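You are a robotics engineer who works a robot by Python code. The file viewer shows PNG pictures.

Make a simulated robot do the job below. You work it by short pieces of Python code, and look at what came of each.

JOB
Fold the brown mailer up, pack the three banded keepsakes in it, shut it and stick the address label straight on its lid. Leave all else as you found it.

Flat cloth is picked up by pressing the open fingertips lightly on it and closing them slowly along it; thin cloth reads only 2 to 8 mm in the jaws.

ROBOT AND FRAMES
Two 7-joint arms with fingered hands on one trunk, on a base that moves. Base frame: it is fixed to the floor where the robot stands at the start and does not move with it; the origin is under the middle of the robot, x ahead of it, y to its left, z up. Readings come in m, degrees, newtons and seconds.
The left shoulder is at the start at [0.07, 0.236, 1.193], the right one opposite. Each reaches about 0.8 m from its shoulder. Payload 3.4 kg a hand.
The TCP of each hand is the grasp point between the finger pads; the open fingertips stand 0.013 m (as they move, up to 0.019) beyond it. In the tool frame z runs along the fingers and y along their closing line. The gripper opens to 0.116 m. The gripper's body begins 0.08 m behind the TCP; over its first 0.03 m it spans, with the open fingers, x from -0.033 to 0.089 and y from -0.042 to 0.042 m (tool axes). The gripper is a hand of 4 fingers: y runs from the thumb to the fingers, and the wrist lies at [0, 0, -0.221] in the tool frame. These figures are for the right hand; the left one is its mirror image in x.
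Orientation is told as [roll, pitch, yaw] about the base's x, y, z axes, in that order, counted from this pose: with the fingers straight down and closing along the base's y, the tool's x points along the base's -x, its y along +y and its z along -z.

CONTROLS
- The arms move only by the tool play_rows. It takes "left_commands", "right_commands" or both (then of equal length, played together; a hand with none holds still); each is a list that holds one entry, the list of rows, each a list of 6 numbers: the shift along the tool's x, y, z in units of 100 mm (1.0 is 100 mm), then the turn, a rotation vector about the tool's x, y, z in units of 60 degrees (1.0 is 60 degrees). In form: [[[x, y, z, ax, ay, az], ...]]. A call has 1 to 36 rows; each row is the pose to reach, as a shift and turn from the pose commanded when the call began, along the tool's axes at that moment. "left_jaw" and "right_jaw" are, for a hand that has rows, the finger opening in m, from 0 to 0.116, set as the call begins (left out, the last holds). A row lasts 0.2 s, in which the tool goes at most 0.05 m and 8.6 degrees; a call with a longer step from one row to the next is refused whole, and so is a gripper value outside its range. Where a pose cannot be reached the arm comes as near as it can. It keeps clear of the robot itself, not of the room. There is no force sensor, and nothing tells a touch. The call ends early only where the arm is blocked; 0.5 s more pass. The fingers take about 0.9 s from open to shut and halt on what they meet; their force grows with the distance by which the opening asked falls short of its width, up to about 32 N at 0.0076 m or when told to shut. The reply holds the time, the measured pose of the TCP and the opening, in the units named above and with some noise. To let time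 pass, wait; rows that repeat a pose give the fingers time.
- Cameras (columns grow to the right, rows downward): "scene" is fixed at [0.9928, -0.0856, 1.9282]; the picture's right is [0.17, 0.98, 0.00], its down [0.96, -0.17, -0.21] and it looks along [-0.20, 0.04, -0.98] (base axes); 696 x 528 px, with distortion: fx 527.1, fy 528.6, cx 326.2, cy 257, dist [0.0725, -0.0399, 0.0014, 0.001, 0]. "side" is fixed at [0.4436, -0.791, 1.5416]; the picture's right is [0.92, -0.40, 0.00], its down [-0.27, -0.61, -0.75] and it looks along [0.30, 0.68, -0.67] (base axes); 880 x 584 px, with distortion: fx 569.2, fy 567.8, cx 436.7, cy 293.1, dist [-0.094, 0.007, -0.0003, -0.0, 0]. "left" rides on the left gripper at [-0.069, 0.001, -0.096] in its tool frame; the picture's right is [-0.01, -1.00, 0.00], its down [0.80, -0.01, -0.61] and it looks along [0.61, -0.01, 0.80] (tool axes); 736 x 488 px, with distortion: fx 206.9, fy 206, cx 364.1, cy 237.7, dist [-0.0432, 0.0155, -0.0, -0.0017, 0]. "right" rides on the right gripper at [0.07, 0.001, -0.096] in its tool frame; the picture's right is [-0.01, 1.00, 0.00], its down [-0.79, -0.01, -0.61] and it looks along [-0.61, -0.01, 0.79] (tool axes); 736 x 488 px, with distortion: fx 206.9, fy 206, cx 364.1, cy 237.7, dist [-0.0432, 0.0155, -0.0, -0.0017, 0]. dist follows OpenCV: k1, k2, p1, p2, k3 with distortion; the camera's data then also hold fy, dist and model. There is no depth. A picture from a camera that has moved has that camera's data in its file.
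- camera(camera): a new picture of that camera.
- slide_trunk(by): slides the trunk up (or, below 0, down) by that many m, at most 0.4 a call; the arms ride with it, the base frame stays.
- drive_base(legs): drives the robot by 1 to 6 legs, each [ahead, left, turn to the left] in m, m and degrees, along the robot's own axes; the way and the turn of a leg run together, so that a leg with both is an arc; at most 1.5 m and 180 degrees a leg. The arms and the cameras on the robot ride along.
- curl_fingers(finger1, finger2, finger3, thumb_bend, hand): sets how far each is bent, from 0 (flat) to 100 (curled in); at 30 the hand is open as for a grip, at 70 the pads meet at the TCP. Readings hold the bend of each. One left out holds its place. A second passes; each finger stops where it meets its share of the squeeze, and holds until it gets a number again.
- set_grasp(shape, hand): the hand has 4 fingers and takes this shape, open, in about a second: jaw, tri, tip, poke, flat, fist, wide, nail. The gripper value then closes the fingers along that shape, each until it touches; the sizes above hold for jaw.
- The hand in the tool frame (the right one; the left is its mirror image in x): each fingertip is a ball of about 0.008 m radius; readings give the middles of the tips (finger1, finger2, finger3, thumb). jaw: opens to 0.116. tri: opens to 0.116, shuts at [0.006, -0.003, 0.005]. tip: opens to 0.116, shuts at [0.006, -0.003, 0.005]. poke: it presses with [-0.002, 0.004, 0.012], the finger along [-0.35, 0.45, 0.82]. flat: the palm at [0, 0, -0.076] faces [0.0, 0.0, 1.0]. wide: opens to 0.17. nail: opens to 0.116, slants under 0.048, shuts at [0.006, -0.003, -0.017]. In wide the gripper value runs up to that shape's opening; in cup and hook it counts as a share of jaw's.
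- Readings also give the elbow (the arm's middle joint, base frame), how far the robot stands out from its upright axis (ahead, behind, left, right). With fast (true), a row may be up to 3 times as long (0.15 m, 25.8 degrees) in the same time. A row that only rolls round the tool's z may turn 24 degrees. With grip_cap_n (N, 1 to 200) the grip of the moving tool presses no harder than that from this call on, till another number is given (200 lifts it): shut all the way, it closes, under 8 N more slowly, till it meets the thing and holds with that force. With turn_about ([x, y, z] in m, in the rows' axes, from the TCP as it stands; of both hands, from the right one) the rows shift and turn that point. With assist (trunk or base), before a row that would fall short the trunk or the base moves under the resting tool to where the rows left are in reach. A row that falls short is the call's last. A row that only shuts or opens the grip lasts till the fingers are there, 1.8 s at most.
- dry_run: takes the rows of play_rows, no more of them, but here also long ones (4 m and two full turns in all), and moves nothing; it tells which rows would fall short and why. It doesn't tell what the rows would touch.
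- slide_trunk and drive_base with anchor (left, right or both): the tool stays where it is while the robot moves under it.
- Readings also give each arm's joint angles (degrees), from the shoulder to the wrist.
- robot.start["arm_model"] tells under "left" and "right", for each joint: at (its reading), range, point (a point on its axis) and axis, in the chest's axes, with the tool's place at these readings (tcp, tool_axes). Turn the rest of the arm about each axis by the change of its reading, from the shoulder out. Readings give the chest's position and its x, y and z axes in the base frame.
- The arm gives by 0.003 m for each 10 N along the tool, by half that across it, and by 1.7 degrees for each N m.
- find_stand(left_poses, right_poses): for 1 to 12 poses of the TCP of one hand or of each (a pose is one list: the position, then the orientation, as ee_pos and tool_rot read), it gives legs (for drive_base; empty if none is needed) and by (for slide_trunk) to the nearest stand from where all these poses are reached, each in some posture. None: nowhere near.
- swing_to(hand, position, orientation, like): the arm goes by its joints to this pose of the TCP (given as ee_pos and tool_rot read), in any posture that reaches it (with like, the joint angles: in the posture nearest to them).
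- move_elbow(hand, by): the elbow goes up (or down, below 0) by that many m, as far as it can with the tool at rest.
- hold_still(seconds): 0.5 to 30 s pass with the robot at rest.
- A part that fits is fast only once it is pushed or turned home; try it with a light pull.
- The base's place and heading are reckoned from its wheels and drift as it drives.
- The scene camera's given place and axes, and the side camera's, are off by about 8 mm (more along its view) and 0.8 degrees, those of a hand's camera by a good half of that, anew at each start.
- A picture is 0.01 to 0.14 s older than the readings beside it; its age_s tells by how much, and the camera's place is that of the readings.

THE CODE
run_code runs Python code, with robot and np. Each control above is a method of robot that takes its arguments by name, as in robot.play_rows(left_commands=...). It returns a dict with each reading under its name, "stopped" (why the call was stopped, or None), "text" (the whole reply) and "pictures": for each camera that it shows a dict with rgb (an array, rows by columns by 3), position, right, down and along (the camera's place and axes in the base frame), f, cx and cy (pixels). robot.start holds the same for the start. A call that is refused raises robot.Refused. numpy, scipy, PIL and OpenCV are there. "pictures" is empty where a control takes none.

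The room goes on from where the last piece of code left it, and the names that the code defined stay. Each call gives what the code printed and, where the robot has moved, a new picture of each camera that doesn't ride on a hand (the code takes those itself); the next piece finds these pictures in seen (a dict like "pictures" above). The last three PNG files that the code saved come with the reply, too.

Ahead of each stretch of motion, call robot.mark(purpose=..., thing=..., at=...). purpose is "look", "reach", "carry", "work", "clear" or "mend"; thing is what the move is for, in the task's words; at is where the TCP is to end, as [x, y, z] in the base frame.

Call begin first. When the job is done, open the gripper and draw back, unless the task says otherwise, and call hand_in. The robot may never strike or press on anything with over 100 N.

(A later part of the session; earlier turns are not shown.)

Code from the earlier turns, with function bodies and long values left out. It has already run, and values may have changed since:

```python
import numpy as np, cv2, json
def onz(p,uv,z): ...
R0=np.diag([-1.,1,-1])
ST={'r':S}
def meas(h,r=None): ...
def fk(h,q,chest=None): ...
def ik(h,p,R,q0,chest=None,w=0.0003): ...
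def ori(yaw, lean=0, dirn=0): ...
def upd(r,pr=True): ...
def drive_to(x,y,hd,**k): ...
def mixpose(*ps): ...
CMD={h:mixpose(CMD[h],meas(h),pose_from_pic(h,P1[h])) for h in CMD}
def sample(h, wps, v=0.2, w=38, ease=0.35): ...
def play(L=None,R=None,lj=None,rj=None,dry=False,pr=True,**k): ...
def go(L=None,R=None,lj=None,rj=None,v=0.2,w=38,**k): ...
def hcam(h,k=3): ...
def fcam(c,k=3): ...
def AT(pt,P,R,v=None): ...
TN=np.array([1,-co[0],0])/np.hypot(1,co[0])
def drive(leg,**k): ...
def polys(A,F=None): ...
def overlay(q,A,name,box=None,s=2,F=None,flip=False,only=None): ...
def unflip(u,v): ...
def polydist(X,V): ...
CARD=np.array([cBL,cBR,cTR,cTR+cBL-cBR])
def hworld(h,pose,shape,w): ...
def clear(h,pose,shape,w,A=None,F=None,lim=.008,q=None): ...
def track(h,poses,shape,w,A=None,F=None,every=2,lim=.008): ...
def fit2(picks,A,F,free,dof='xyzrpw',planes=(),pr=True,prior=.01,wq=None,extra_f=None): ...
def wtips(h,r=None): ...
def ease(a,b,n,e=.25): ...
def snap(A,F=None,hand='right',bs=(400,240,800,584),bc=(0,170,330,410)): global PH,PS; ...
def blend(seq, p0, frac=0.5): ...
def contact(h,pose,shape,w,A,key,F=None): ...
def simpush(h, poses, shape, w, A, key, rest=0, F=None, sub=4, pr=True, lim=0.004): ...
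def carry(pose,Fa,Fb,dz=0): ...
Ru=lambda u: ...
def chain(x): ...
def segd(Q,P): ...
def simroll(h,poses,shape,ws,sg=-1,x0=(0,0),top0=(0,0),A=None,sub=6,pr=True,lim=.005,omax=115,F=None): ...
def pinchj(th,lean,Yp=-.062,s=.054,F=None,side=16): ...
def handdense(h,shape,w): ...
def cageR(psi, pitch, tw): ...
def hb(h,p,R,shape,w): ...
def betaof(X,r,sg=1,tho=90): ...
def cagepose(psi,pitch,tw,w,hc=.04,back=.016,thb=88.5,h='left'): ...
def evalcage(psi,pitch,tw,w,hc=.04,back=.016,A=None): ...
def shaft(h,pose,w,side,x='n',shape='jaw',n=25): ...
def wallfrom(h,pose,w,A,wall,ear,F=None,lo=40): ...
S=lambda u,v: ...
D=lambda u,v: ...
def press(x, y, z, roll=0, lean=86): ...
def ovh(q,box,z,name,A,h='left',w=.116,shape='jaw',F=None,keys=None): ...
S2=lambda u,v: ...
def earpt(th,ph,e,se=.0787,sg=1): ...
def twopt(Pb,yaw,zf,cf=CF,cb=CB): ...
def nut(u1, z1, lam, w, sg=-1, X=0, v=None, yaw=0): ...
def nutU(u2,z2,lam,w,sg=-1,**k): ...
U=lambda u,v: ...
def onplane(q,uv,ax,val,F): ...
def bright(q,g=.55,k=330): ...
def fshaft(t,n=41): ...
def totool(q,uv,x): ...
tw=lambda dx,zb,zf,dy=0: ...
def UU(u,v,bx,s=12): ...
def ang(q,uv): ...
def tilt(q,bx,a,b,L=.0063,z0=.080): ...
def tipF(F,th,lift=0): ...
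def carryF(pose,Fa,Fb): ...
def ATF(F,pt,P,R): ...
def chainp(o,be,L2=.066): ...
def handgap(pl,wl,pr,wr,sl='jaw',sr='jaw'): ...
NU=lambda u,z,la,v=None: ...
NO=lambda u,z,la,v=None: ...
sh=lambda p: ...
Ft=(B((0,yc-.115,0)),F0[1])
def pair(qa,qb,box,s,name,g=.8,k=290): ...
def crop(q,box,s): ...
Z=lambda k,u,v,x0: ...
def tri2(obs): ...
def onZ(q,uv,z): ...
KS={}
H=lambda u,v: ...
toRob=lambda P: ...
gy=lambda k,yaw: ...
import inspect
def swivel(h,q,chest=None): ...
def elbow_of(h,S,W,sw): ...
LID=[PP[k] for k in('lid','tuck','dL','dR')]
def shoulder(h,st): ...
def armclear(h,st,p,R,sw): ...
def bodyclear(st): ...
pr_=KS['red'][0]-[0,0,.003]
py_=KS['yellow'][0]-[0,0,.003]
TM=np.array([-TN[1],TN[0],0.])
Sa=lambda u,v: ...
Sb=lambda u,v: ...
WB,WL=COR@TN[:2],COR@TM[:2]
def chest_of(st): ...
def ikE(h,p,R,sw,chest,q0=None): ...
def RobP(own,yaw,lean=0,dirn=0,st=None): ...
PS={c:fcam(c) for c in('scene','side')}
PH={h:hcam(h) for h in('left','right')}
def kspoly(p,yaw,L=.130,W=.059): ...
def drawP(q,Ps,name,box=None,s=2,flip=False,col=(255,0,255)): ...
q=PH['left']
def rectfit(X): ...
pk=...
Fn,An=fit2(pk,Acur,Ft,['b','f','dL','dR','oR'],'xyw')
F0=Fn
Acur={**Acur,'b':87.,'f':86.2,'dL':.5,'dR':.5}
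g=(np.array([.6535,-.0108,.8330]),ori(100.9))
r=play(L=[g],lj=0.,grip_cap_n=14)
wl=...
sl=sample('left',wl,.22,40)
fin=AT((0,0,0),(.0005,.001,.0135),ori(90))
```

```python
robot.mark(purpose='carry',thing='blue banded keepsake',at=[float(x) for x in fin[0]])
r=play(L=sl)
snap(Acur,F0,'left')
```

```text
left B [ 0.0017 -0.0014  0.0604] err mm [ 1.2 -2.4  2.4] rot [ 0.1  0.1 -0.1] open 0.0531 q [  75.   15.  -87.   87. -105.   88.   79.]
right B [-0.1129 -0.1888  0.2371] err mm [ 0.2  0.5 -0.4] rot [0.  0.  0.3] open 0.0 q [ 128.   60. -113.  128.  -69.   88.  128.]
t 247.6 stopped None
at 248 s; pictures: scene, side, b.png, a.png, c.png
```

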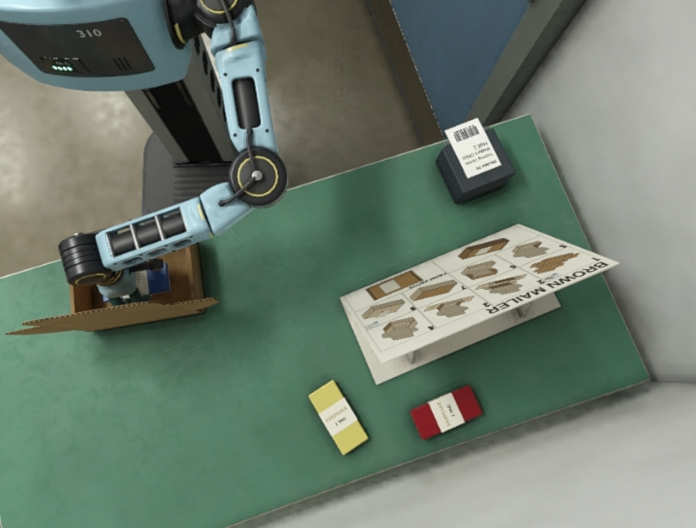

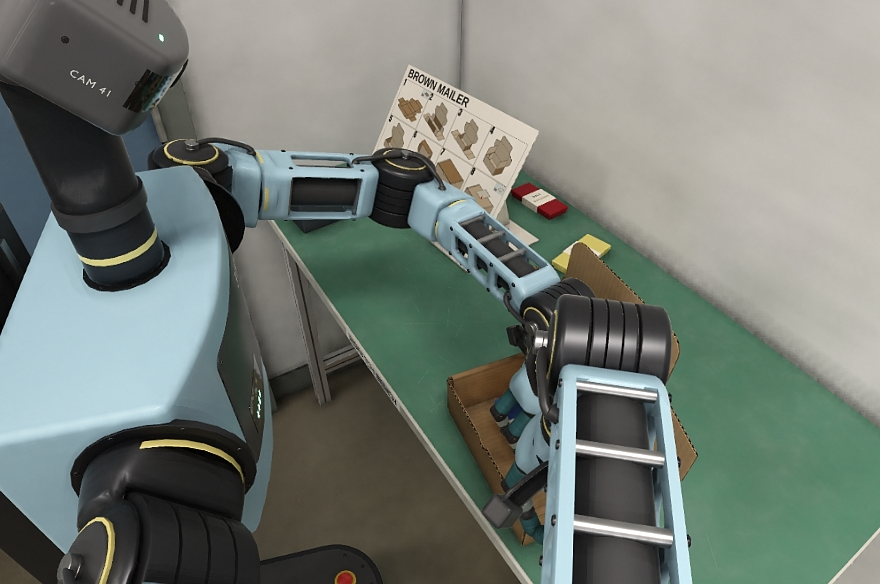

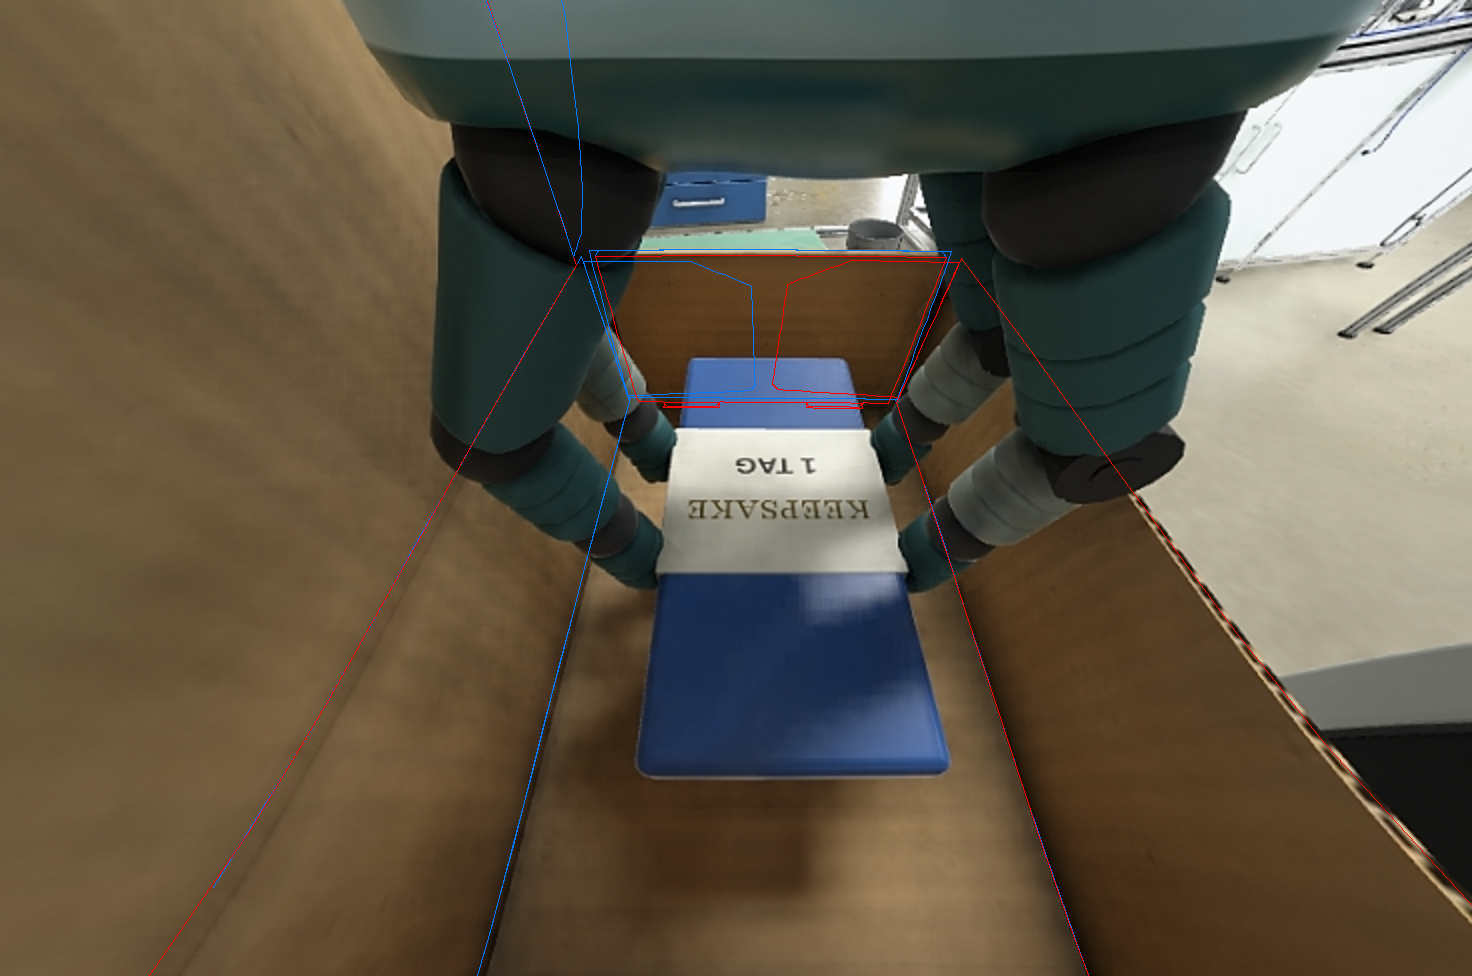

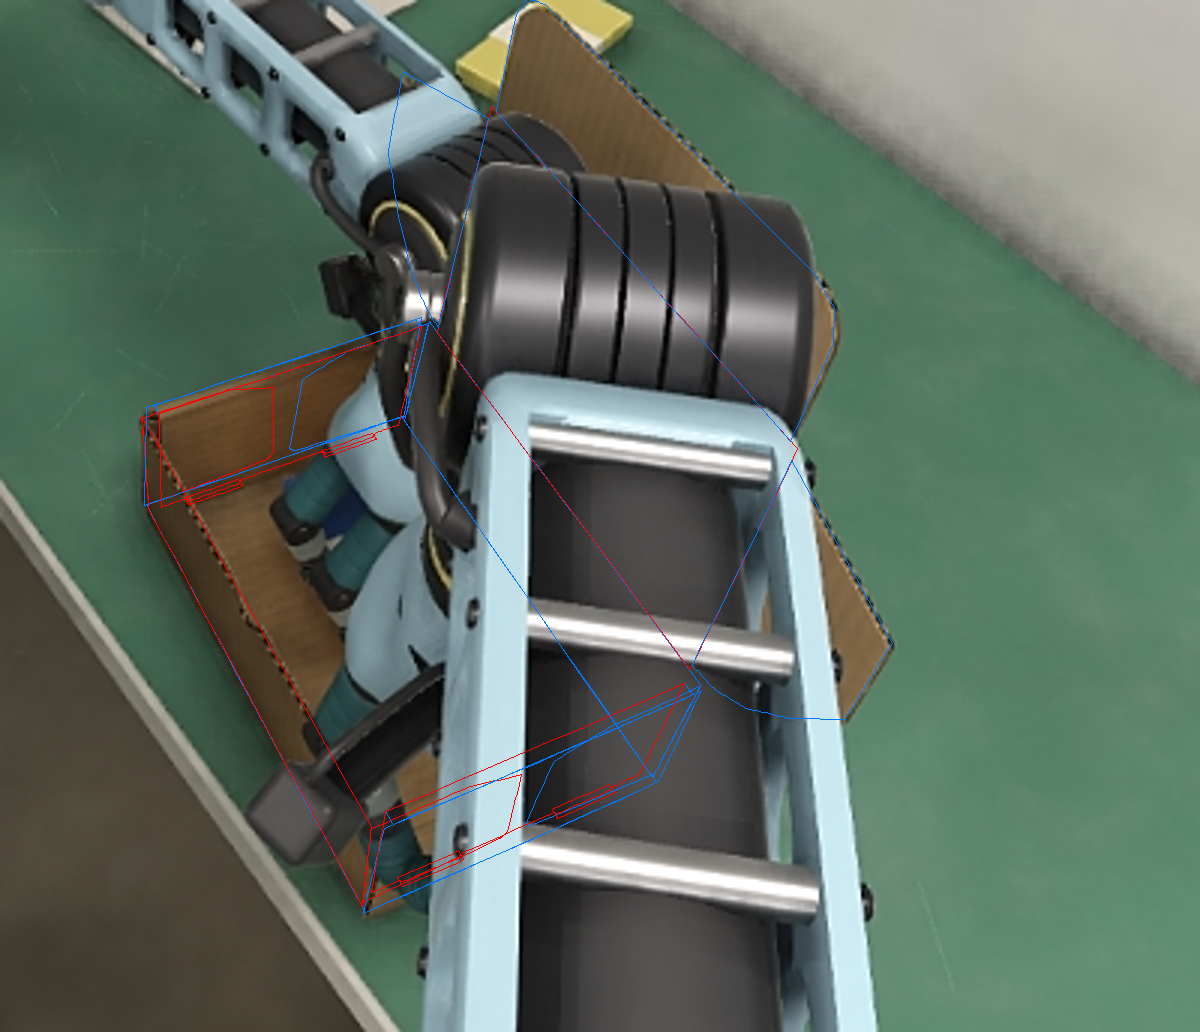

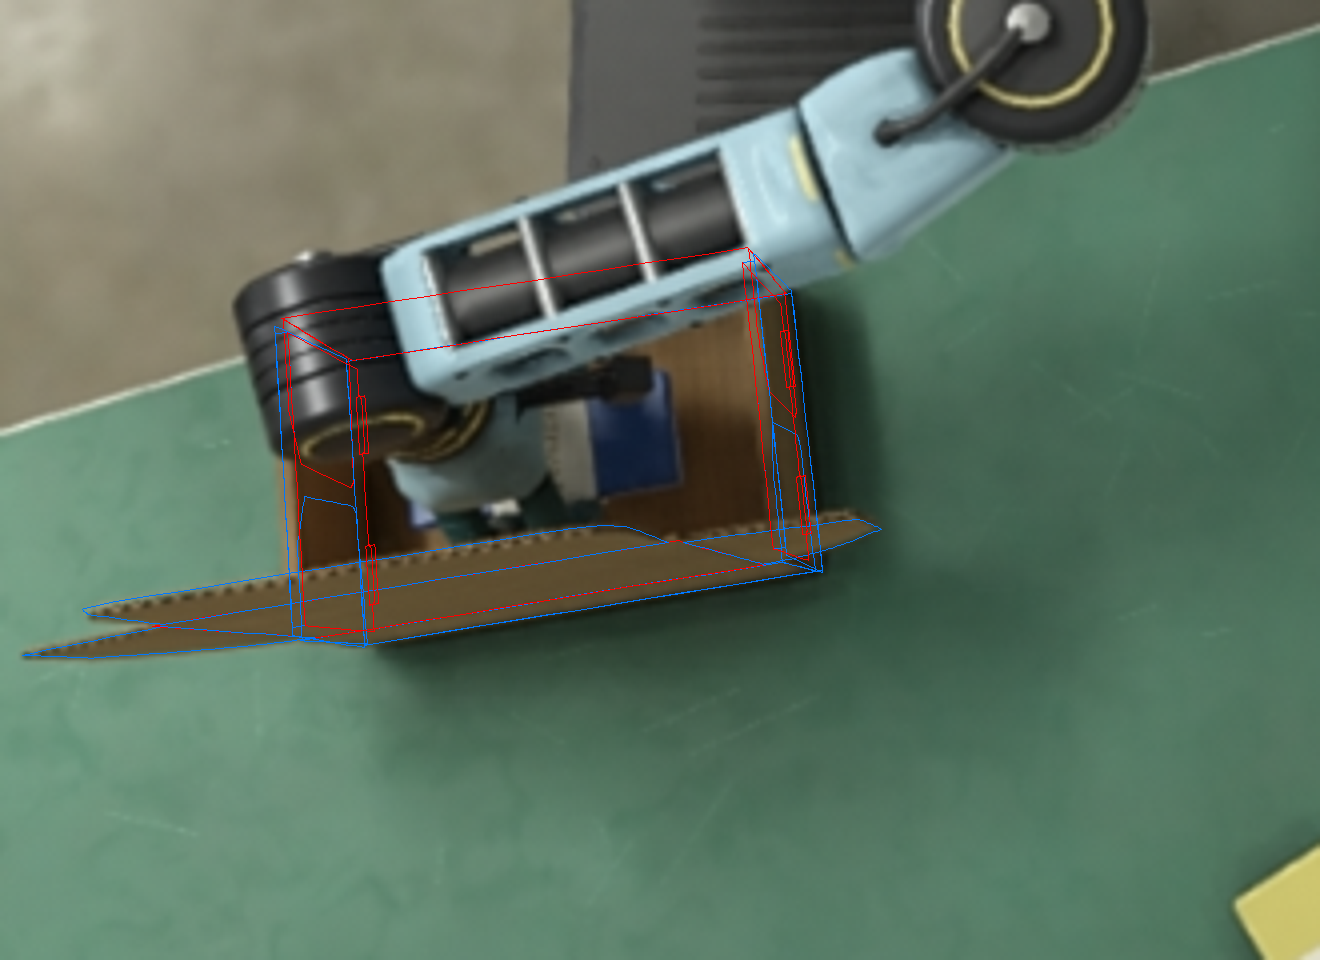

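```python
fin=AT((0,0,0),(0.0,.0015,.0125),ori(90))
r=go(L=[fin],v=.09)
r=play(L=[fin],lj=.074)
print(((wtips('left')-F0[0])@F0[1]).round(4))
PH['left']=hcam('left'); overlay(PH['left'],Acur,'b.png',F=F0,flip=True)
STN=(.585,-.06,-4.,.12)
wl=[AT((0,0,0),(-.001,.002,.085),ori(90)),AT((0,0,0),(-.02,.04,.165),ori(92)),RobP((.39,.2,1.06),106.7)]
sl=sample('left',wl,.2,40); track('left',sl,'jaw',.074,Acur,F0,every=1,lim=.012)
```

```text
left B [-0.0004  0.0011  0.0151] err mm [-0.4 -0.4  2.6] rot [ 0.1  0.2 -0.1] open 0.0531 q [  71.   15.  -90.   84. -108.   83.   78.]
right B [-0.113  -0.1887  0.2372] err mm [ 0.1  0.6 -0.3] rot [0.  0.  0.3] open 0.0 q [ 128.   60. -113.  128.  -69.   88.  128.]
t 248.9 stopped None
left B [-0.0003  0.0012  0.0144] err mm [-0.3 -0.3  1.9] rot [ 0.1  0.1 -0.1] open 0.0725 q [  71.   14.  -90.   84. -108.   83.   78.]
right B [-0.113  -0.1888  0.2371] err mm [ 0.1  0.5 -0.4] rot [0.  0.  0.3] open 0.0 q [ 128.   60. -113.  128.  -69.   88.  128.]
t 250.0 stopped None
[[-0.0447  0.0212  0.0092]
 [-0.0453 -0.0178  0.0093]
 [ 0.0448 -0.0178  0.0106]
 [ 0.044   0.0201  0.0112]]
  l 0 [  72.   14.  -90.   84. -107.   84.   78.] 0.0 0.0 ['base:tip+n 9', 'f:mid+c 11', 'b:mid-n 10']
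  l 1 [  74.   15.  -88.   87. -105.   87.   79.] 0.0 0.0 ['lid:mid-n 12']
  l 2 [  77.   16.  -85.   89. -102.   91.   80.] 0.0 0.0 []
  l 3 [ 80.  19. -82.  94. -99.  95.  83.] 0.0 0.0 []
  l 4 [ 82.  23. -80. 100. -96.  98.  85.] 0.0 0.0 []
  l 5 [ 84.  28. -77. 105. -92. 101.  87.] 0.0 0.0 []
  l 6 [ 85.  34. -75. 110. -89. 103.  88.] 0.0 0.0 []
  l 7 [ 86.  41. -72. 115. -86. 105.  88.] 0.0 0.0 []
  l 8 [ 86.  48. -70. 119. -84. 106.  86.] 0.0 0.0 []
  l 9 [ 86.  55. -69. 121. -82. 107.  83.] 0.0 0.0 []
  l 10 [ 86.  57. -68. 122. -82. 107.  82.] 0.0 0.0 []
at 250 s; pictures: scene, side, b.png
```

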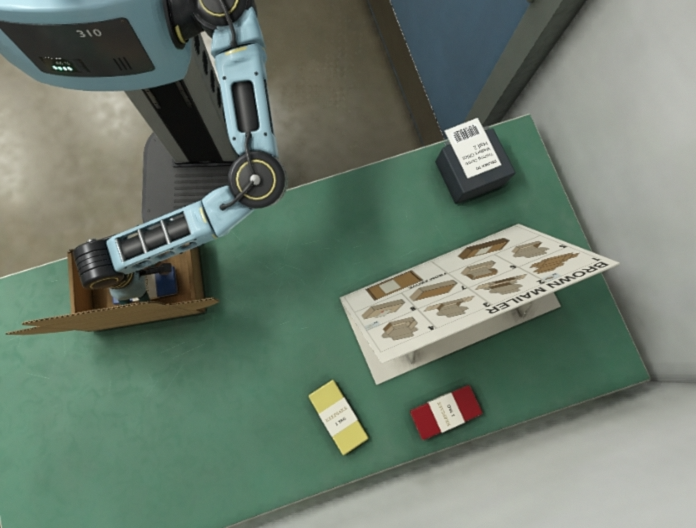

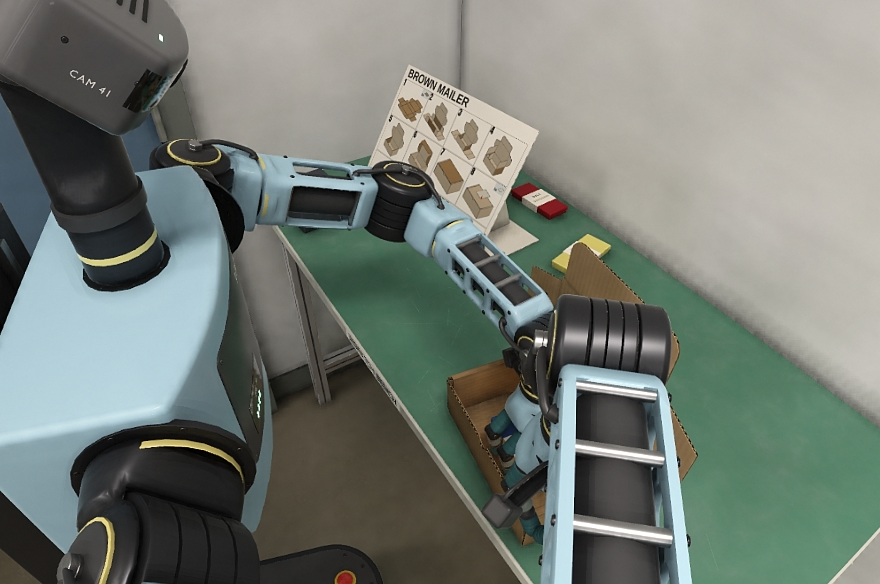

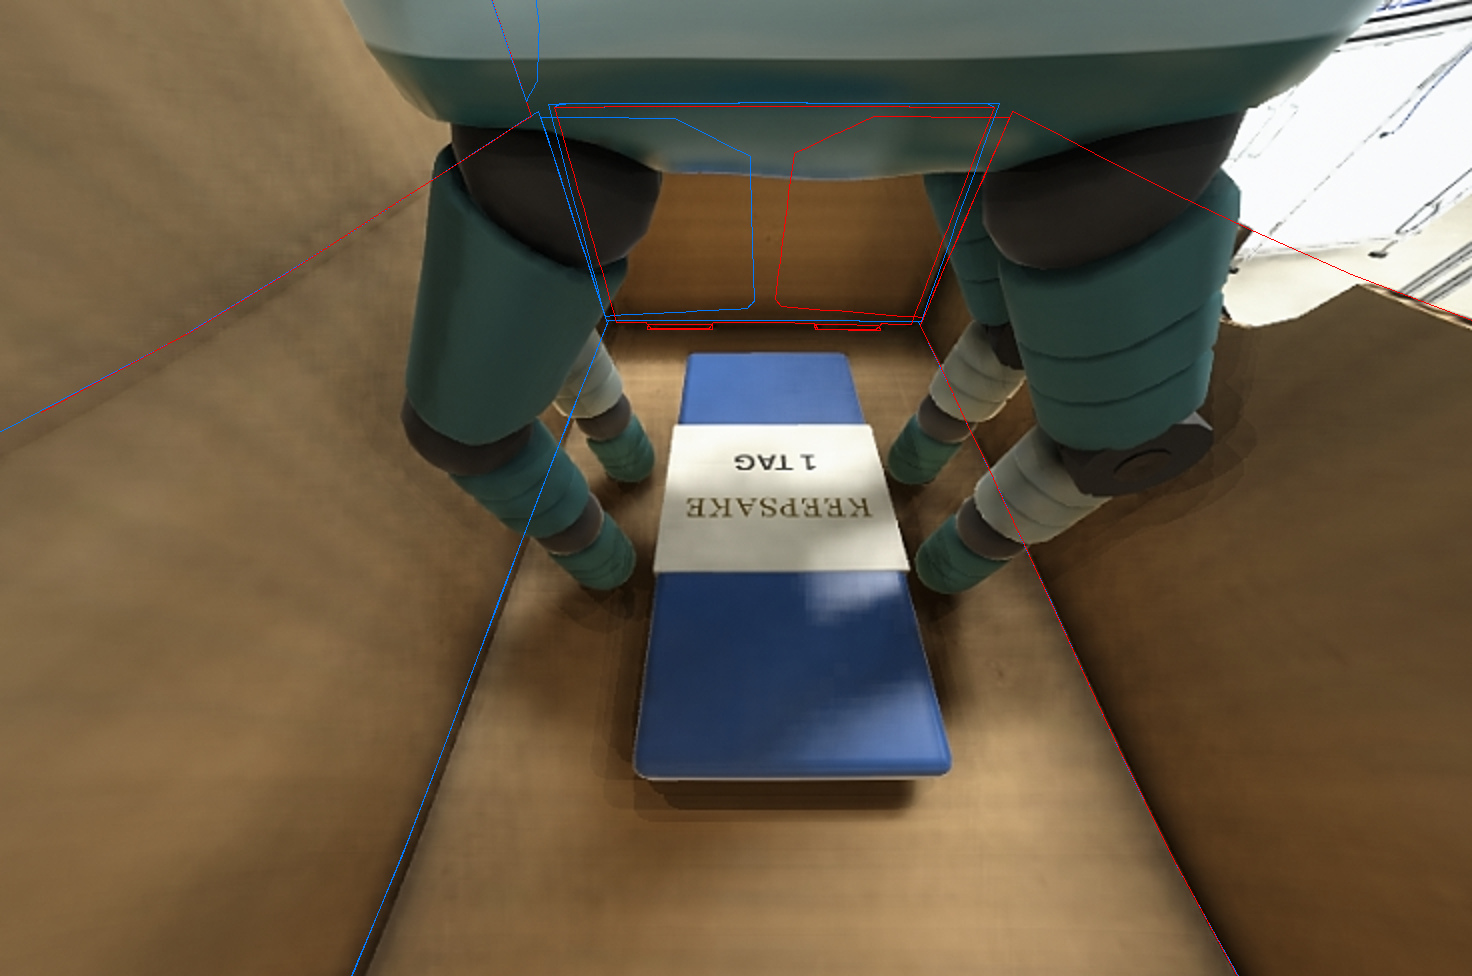

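```python
STN=(.585,-.055,-2.,.115)
print(np.round(bodyclear(STN),3),armclear('left',STN,pr_,R0,130),armclear('right',STN,py_,R0,109))
wl=[AT((0,0,0),(-.001,.002,.085),ori(90)),AT((0,0,0),(-.02,.04,.165),ori(92)),RobP((.40,.2,1.055),104.7)]
sl=sample('left',wl,.2,40)
robot.mark(purpose='clear',thing='blue banded keepsake',at=[float(x) for x in sl[-1][0]])
r=play(L=sl)
def trunk(by):
    z0=ST['r']['chest position'][2]; r=robot.slide_trunk(by=by); dz=r['chest position'][2]-z0
    for h in CMD: CMD[h]=(CMD[h][0]+[0,0,by],CMD[h][1])
    print('trunk',round(dz,4),r['chest position']); return upd(r)
robot.mark(purpose='reach',thing='red and yellow banded keepsakes',at=[1.115,.127,.836])
r=trunk(.115)
x0,y0,h0=r['robot x, y, heading']
for u in np.linspace(0,1,11):
    st=(x0+u*(STN[0]-x0),y0+u*(STN[1]-y0),h0+u*(STN[2]-h0),.115); out=[]
    for h in('left','right'):
        P,R,J=fk(h,r[h+'_joint angles'],chest_of(st)); X,rr,N=hworld(h,(P,R),'jaw',.074); X=np.r_[X,J[3:4],(J[3:4]+J[5:6])/2]; rr=np.r_[rr,.06,.05]
        out.append((round((polydist(X,CARD)-rr).min(),3),round(min((polydist(X,V)-rr).min() for V in LID),3),round((WL-X@TM-rr).min(),3)))
    print(np.round(st[:3],2),np.round(bodyclear(st),3),np.array(out).tolist())
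```

```text
[0.037 0.202 0.132] (np.float64(0.043673781831039135), np.float64(0.41635700458489316), np.float64(0.5226799454163734)) (np.float64(0.06160388968378139), np.float64(0.07456009552855541), np.float64(0.5496253851702744))
left B [-0.0325  0.204   0.2351] err mm [-0.6  0.4  2.6] rot [-0.   0.1  0.2] open 0.0725 q [ 89.  57. -73. 121. -82. 104.  80.]
right B [-0.1135 -0.188   0.2369] err mm [-0.5  1.3 -0.6] rot [0.  0.  0.3] open 0.0 q [ 128.   60. -113.  128.  -69.   88.  128.]
t 252.8 stopped None
trunk 0.114 [0.3069, -0.3709, 1.3085]
left B [-0.0324  0.2024  0.3483] err mm [-0.6 -1.1  0.8] rot [0.1 0.1 0.2] open 0.0725 q [ 90.  57. -74. 120. -82. 104.  80.]
right B [-0.1132 -0.1886  0.3516] err mm [-0.1  0.7 -0.9] rot [0.  0.  0.3] open 0.0 q [ 128.   60. -113.  128.  -69.   88.  128.]
t 254.7 stopped None
[ 0.3  -0.37 -8.6 ] [0.348 0.498 0.362] [[0.312, 0.123, 0.424], [0.657, 0.207, 1.072]]
[ 0.33 -0.34 -7.94] [0.317 0.465 0.34 ] [[0.272, 0.14, 0.392], [0.614, 0.173, 1.041]]
[ 0.36 -0.31 -7.28] [0.286 0.433 0.318] [[0.233, 0.167, 0.361], [0.571, 0.131, 1.01]]
[ 0.39 -0.28 -6.62] [0.255 0.402 0.292] [[0.195, 0.188, 0.329], [0.528, 0.094, 0.979]]
[ 0.41 -0.25 -5.96] [0.224 0.374 0.267] [[0.159, 0.21, 0.297], [0.485, 0.065, 0.948]]
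[ 0.44 -0.21 -5.3 ] [0.193 0.345 0.242] [[0.129, 0.231, 0.266], [0.442, 0.048, 0.917]]
[ 0.47 -0.18 -4.64] [0.162 0.316 0.214] [[0.105, 0.258, 0.234], [0.399, 0.044, 0.885]]
[ 0.5  -0.15 -3.98] [0.131 0.288 0.187] [[0.086, 0.29, 0.203], [0.357, 0.044, 0.854]]
[ 0.53 -0.12 -3.32] [0.1   0.259 0.159] [[0.077, 0.324, 0.172], [0.314, 0.055, 0.823]]
[ 0.56 -0.09 -2.66] [0.069 0.231 0.139] [[0.081, 0.361, 0.14], [0.272, 0.076, 0.791]]
[ 0.58 -0.05 -2.  ] [0.037 0.202 0.132] [[0.082, 0.399, 0.109], [0.231, 0.107, 0.76]]
at 255 s; pictures: scene, side
```

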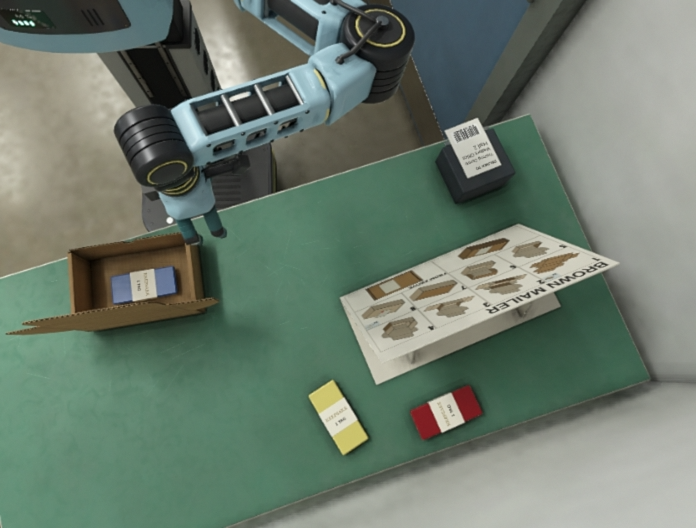

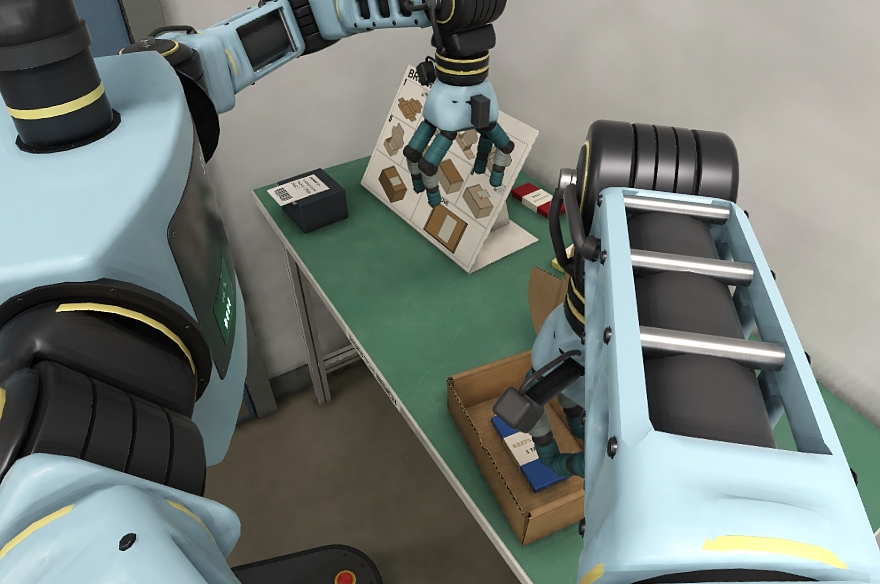

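```python
PS0={c:fcam(c) for c in('scene','side')}; PH0={h:hcam(h) for h in('left','right')}; R_before=ST['r']
leg=drive_to(*STN[:3]); print(leg)
r=drive(leg)
PS={c:fcam(c) for c in('scene','side')}; PH={h:hcam(h) for h in('left','right')}
KP=[kspoly(*KS[k]) for k in('red','yellow')]
PP=polys(Acur,F0); LID=[PP[k] for k in('lid','tuck','dL','dR')]
drawP(PH['left'],KP+[CARD]+LID+[PP['base']],'b.png',flip=True); drawP(PH['right'],KP+[CARD],'a.png',flip=True)
```

```text
[0.2538787374154406, 0.34279218634713865, 6.6]
[ 0.5966 -0.0398 -1.3   ] []
left B [0.2333 0.5902 0.3479] err mm [-1.5 -4.9  0.4] rot [0.1 0.2 0. ] open 0.0725 q [ 90.  57. -74. 121. -82. 104.  80.]
right B [0.2015 0.1917 0.3515] err mm [-2.7 -3.4 -1. ] rot [-0.1  0.2 -0.1] open 0.0 q [ 128.   60. -113.  128.  -69.   88.  128.]
t 257.9 stopped None
at 258 s; pictures: scene, side, b.png, a.png
```

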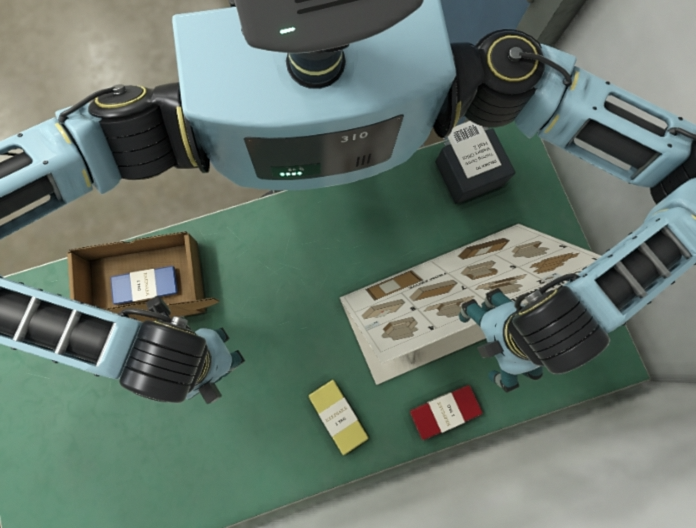

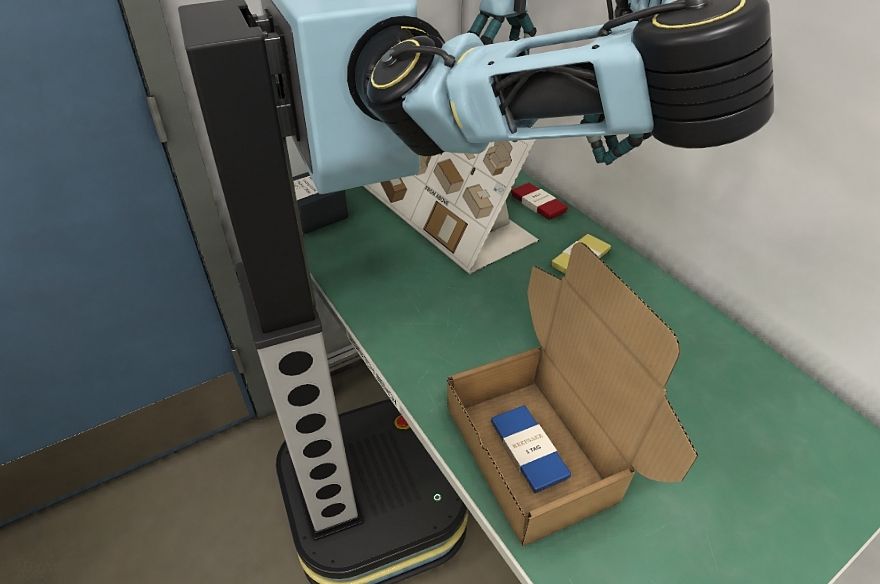

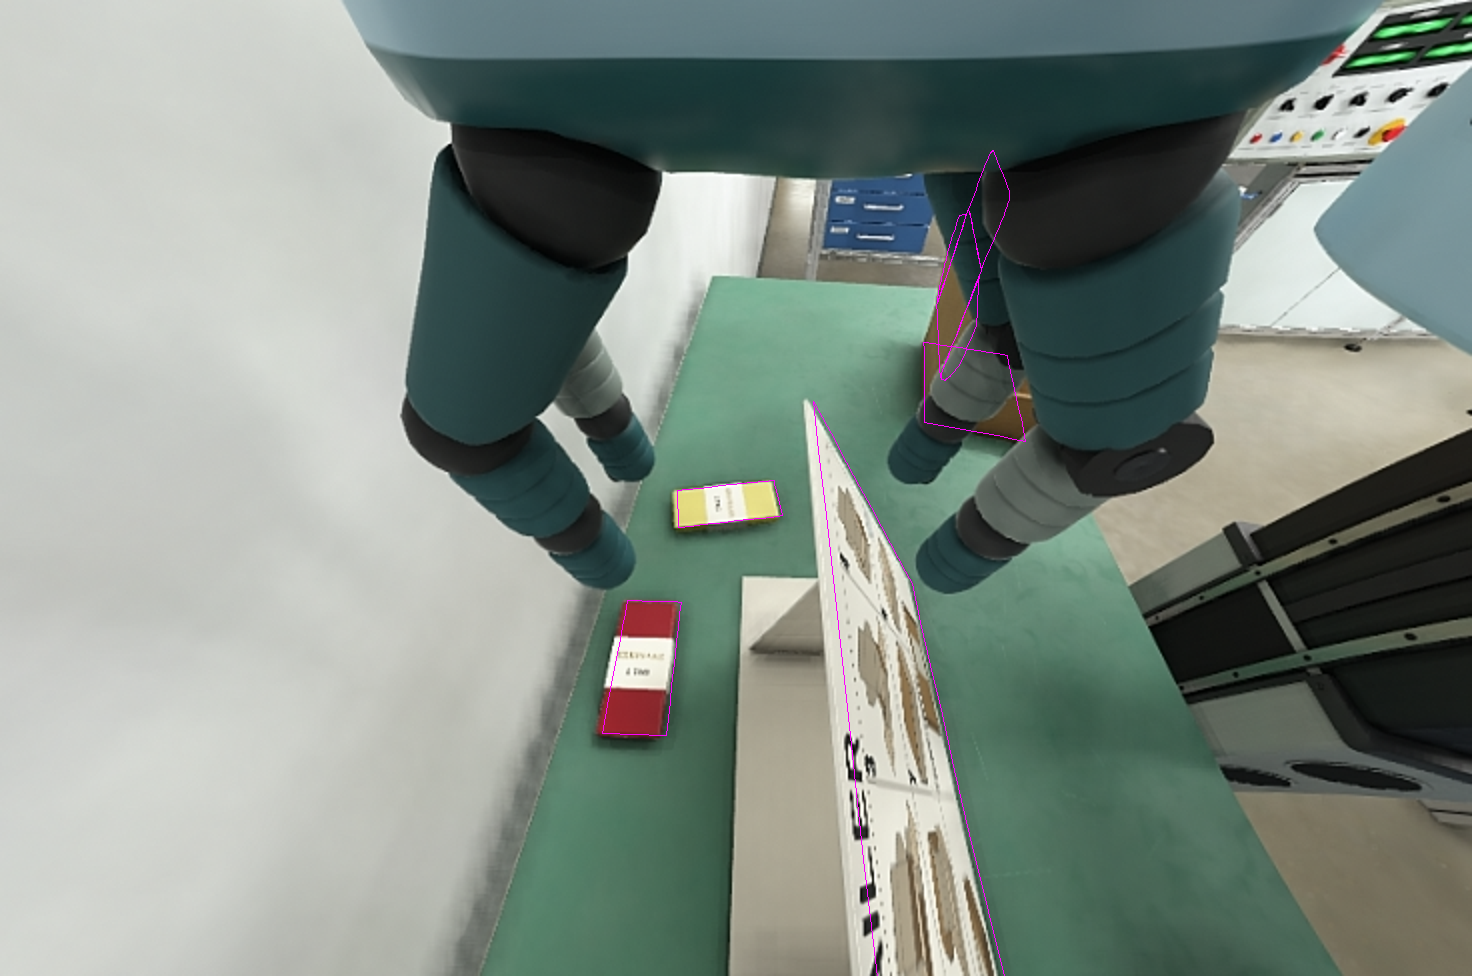

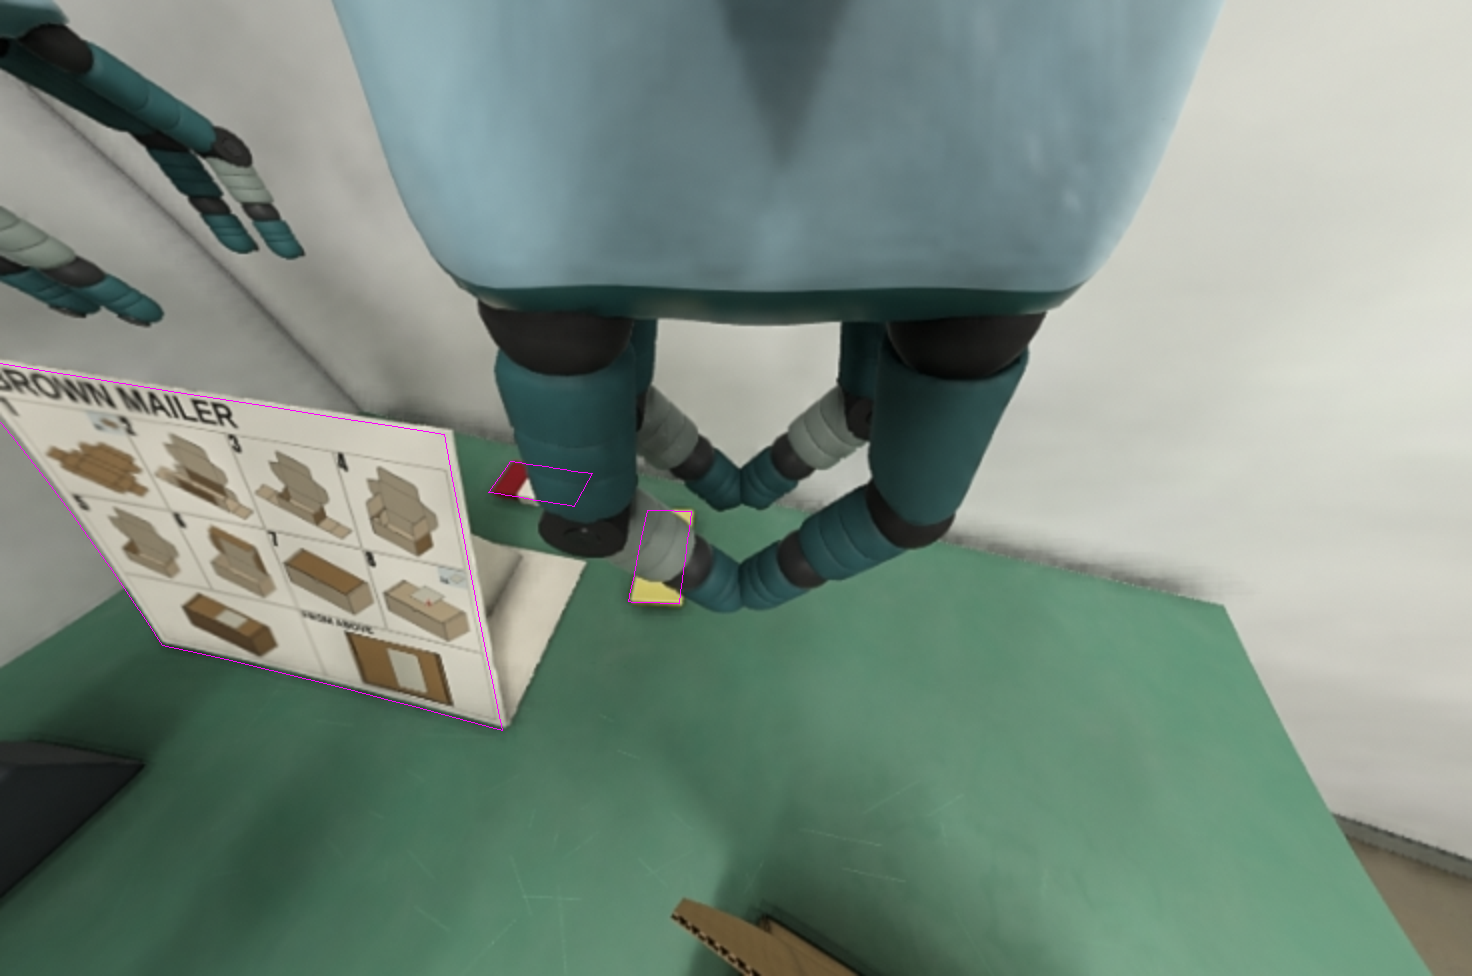

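```python
OFF={'left':np.array([-.0006,-.0005,.0012]),'right':np.array([0,.0005,-.0005])}
def resync():
    for h in CMD:
        m=mixpose(meas(h),PH[h]['pose']); CMD[h]=(m[0]-OFF[h],CMD[h][1])
resync()
CARD=CARD+np.array([[0,0,0],[0,-.003,0],[.006,-.004,.003],[.006,0,.003]])
q=PH['left']
cr=rectfit(onz(q,[unflip(*u) for u in((664,736),(598,735),(622,601),(679,602))],.836)); print(cr)
cy=rectfit(onz(q,[unflip(*u) for u in((675,528),(673,490),(776,480),(781,516))],.836)); print(cy)
wl=[(np.array([1.07,.137,1.15]),ori(103)),(np.array([1.112,.128,1.07]),ori(102.8)),(np.array([1.116,.127,.935]),ori(102.7))]
wr=[(np.array([1.03,-.155,1.12]),ori(22.5)),(np.array([1.082,-.092,1.0]),ori(21.8)),(np.array([1.086,-.088,.905]),ori(21.6))]
sl=sample('left',wl,.16,40); sr=sample('right',wr,.19,40); print(len(sl),len(sr))
def track2(h,poses,w,q=None,every=1):
    q=ST['r'][h+'_joint angles'] if q is None else q
    for i in sorted(set(list(range(0,len(poses),every))+[len(poses)-1])):
        q,e,a=ik(h,*poses[i],q); P,R,J=fk(h,q); X,rr,N=hworld(h,poses[i],'jaw',w)
        E=np.r_[J[1]+(J[3]-J[1])*np.linspace(.3,1,6)[:,None],J[3]+(J[5]-J[3])*np.linspace(0,.85,10)[:,None]]; X=np.r_[X,E]; rr=np.r_[rr,[.055]*6,[.05]*10]; N=np.r_[N,['upper']*6,['fore']*10]
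        dc=polydist(X,CARD)-rr; dl=np.min([polydist(X,V) for V in LID],0)-rr; dw=WB-X@TN-rr
        print(' ',h[0],i,q.round(0),round(e,1),'sw %.0f d %.3f'%swivel(h,q),'card %s %.0f lid %s %.0f wall %s %.0f'%(N[dc.argmin()],dc.min()*1e3,N[dl.argmin()],dl.min()*1e3,N[dw.argmin()],dw.min()*1e3))
    return q
ql=track2('left',sl,.082); qr=track2('right',sr,.09)
print([handgap(a,.082,sr[min(i,len(sr)-1)],0.09)[0] for i,a in enumerate(sl)])
track2('left',[(np.array([1.116,.127,z]),ori(102.7)) for z in(.9,.87,.835)],.082,ql); track2('right',[(np.array([1.086,-.088,z]),ori(21.6)) for z in(.87,.835)],.09,qr)
```

```text
(array([1.1183, 0.1284, 0.836 ]), np.float64(103.3191321933757), np.float64(0.13062187288827395), np.float64(0.06170211483178225))
(array([ 1.0877, -0.0858,  0.836 ]), np.float64(21.41155410225983), np.float64(0.13525171409049253), np.float64(0.05985108101503467))
12 12
  l 0 [ 90.  56. -74. 118. -83. 104.  78.] 0.0 sw 83 d 0.347 card tip+n 70 lid tip+n 418 wall mid-n 119
  l 1 [ 90.  53. -75. 112. -85. 103.  75.] 0.0 sw 82 d 0.369 card tip+c 66 lid tip+n 421 wall mid-n 97
  l 2 [ 89.  49. -77. 106. -87. 102.  72.] 0.0 sw 82 d 0.395 card tip+c 64 lid tip+n 425 wall mid-n 70
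  l 3 [ 88.  46. -78. 100. -90. 100.  69.] 0.0 sw 83 d 0.416 card tip+c 65 lid tip+n 426 wall mid-n 47
  l 4 [ 86.  43. -80.  96. -92.  97.  66.] 0.0 sw 83 d 0.430 card tip+c 67 lid tip+n 425 wall mid-n 32
  l 5 [ 83.  42. -82.  93. -95.  94.  65.] 0.0 sw 84 d 0.440 card mid+c 70 lid mid+n 423 wall mid-n 22
  l 6 [ 81.  41. -83.  91. -97.  91.  64.] 0.0 sw 84 d 0.444 card mid+c 66 lid mid+n 419 wall mid-n 19
  l 7 [ 78.  40. -85.  90. -99.  88.  64.] 0.0 sw 85 d 0.449 card mid+c 68 lid mid+n 414 wall mid-n 17
  l 8 [  76.   40.  -86.   88. -101.   84.   63.] 0.0 sw 86 d 0.455 card mid+c 80 lid mid+n 412 wall mid-n 16
  l 9 [  73.   38.  -88.   86. -103.   81.   62.] 0.0 sw 86 d 0.462 card fore 88 lid mid+n 412 wall mid-n 16
  l 10 [  71.   37.  -89.   83. -104.   78.   62.] 0.0 sw 87 d 0.469 card fore 73 lid mid+n 412 wall mid-n 16
  l 11 [  70.   37.  -89.   83. -105.   77.   61.] 0.0 sw 87 d 0.472 card fore 68 lid mid+n 412 wall mid-n 16
  r 0 [ 127.   58. -113.  126.  -69.   87.  128.] 0.0 sw 104 d 0.316 card tip+n 193 lid tip-c 135 wall drum 224
  r 1 [ 125.   51. -113.  121.  -69.   84.  130.] 0.0 sw 107 d 0.333 card tip+n 165 lid tip-c 155 wall drum 204
  r 2 [ 121.   44. -113.  116.  -70.   81.  132.] 0.0 sw 110 d 0.355 card tip+n 132 lid tip-c 182 wall drum 180
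  r 3 [ 118.   37. -113.  110.  -71.   78.  133.] 0.0 sw 111 d 0.377 card tip+n 102 lid upper 193 wall drum 158
  r 4 [ 114.   31. -114.  104.  -72.   75.  133.] 0.0 sw 113 d 0.399 card tip+n 78 lid upper 188 wall drum 137
  r 5 [ 110.   25. -114.   98.  -74.   73.  133.] 0.0 sw 113 d 0.421 card mid+c 64 lid upper 181 wall drum 118
  r 6 [ 106.   20. -115.   92.  -75.   70.  132.] 0.0 sw 114 d 0.442 card mid+c 47 lid upper 173 wall drum 102
  r 7 [ 101.   16. -117.   87.  -77.   68.  132.] 0.0 sw 114 d 0.460 card mid+c 46 lid upper 163 wall drum 90
  r 8 [  97.   14. -118.   82.  -79.   65.  131.] 0.0 sw 115 d 0.472 card mid+c 60 lid upper 152 wall drum 86
  r 9 [  93.   11. -120.   78.  -81.   62.  131.] 0.0 sw 115 d 0.484 card palm 72 lid upper 140 wall drum 84
  r 10 [  89.   10. -121.   74.  -82.   59.  130.] 0.0 sw 115 d 0.495 card drum 61 lid upper 129 wall drum 83
  r 11 [  87.    9. -122.   73.  -82.   59.  129.] 0.0 sw 115 d 0.498 card drum 58 lid upper 125 wall drum 83
[269, 243, 213, 184, 158, 135, 115, 101, 97, 95, 95, 95]
  l 0 [  67.   35.  -90.   78. -106.   74.   60.] 0.0 sw 87 d 0.484 card fore 46 lid mid+n 413 wall mid-n 16
  l 1 [  65.   32.  -91.   74. -107.   70.   59.] 0.0 sw 88 d 0.496 card fore 28 lid mid+n 416 wall mid-n 16
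  l 2 [  62.   29.  -92.   67. -108.   66.   56.] 0.0 sw 88 d 0.513 card fore 7 lid drum 417 wall mid-n 16
  r 0 [  83.    7. -123.   67.  -83.   56.  128.] 0.0 sw 115 d 0.512 card drum 51 lid upper 112 wall drum 83
  r 1 [  77.    4. -124.   60.  -84.   54.  125.] 0.0 sw 114 d 0.528 card drum 55 lid upper 96 wall drum 83
at 258 s; pictures: none, as the robot has not moved
```

```python
wl=[(np.array([1.068,.137,1.15]),ori(103)),(np.array([1.105,.128,1.07]),ori(103)),(np.array([1.114,.127,.93]),ori(103))]
sl=sample('left',wl,.16,40)
robot.mark(purpose='reach',thing='red and yellow banded keepsakes',at=[1.117,.128,.836])
r=play(sl,sr,lj=.082,rj=.09)
PS={c:fcam(c) for c in('scene','side')}; PH={h:hcam(h) for h in('left','right')}
print(swivel('left',r['left_joint angles']),r['left_elbow'],r['chest position'])
drawP(PH['left'],KP+[CARD],'b.png',flip=True); drawP(PH['right'],KP+[CARD],'a.png',flip=True)
```

```text
left B [0.346  0.5719 0.1087] err mm [-2.3 -1.4  1.2] rot [ 0.1  0.  -0. ] open 0.0796 q [  70.   38.  -89.   85. -105.   77.   63.]
right B [0.3236 0.3606 0.08  ] err mm [-1.3  2.8 -2.5] rot [-0.3  0.2 -0.2] open 0.0895 q [  88.    8. -122.   74.  -83.   59.  131.]
t 261.6 stopped None
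(np.float64(86.67145085460825), np.float64(0.4648785152631061)) [0.8952, 0.3338, 1.2277] [0.6023, -0.041, 1.3071]
at 262 s; pictures: scene, side, b.png, a.png
```

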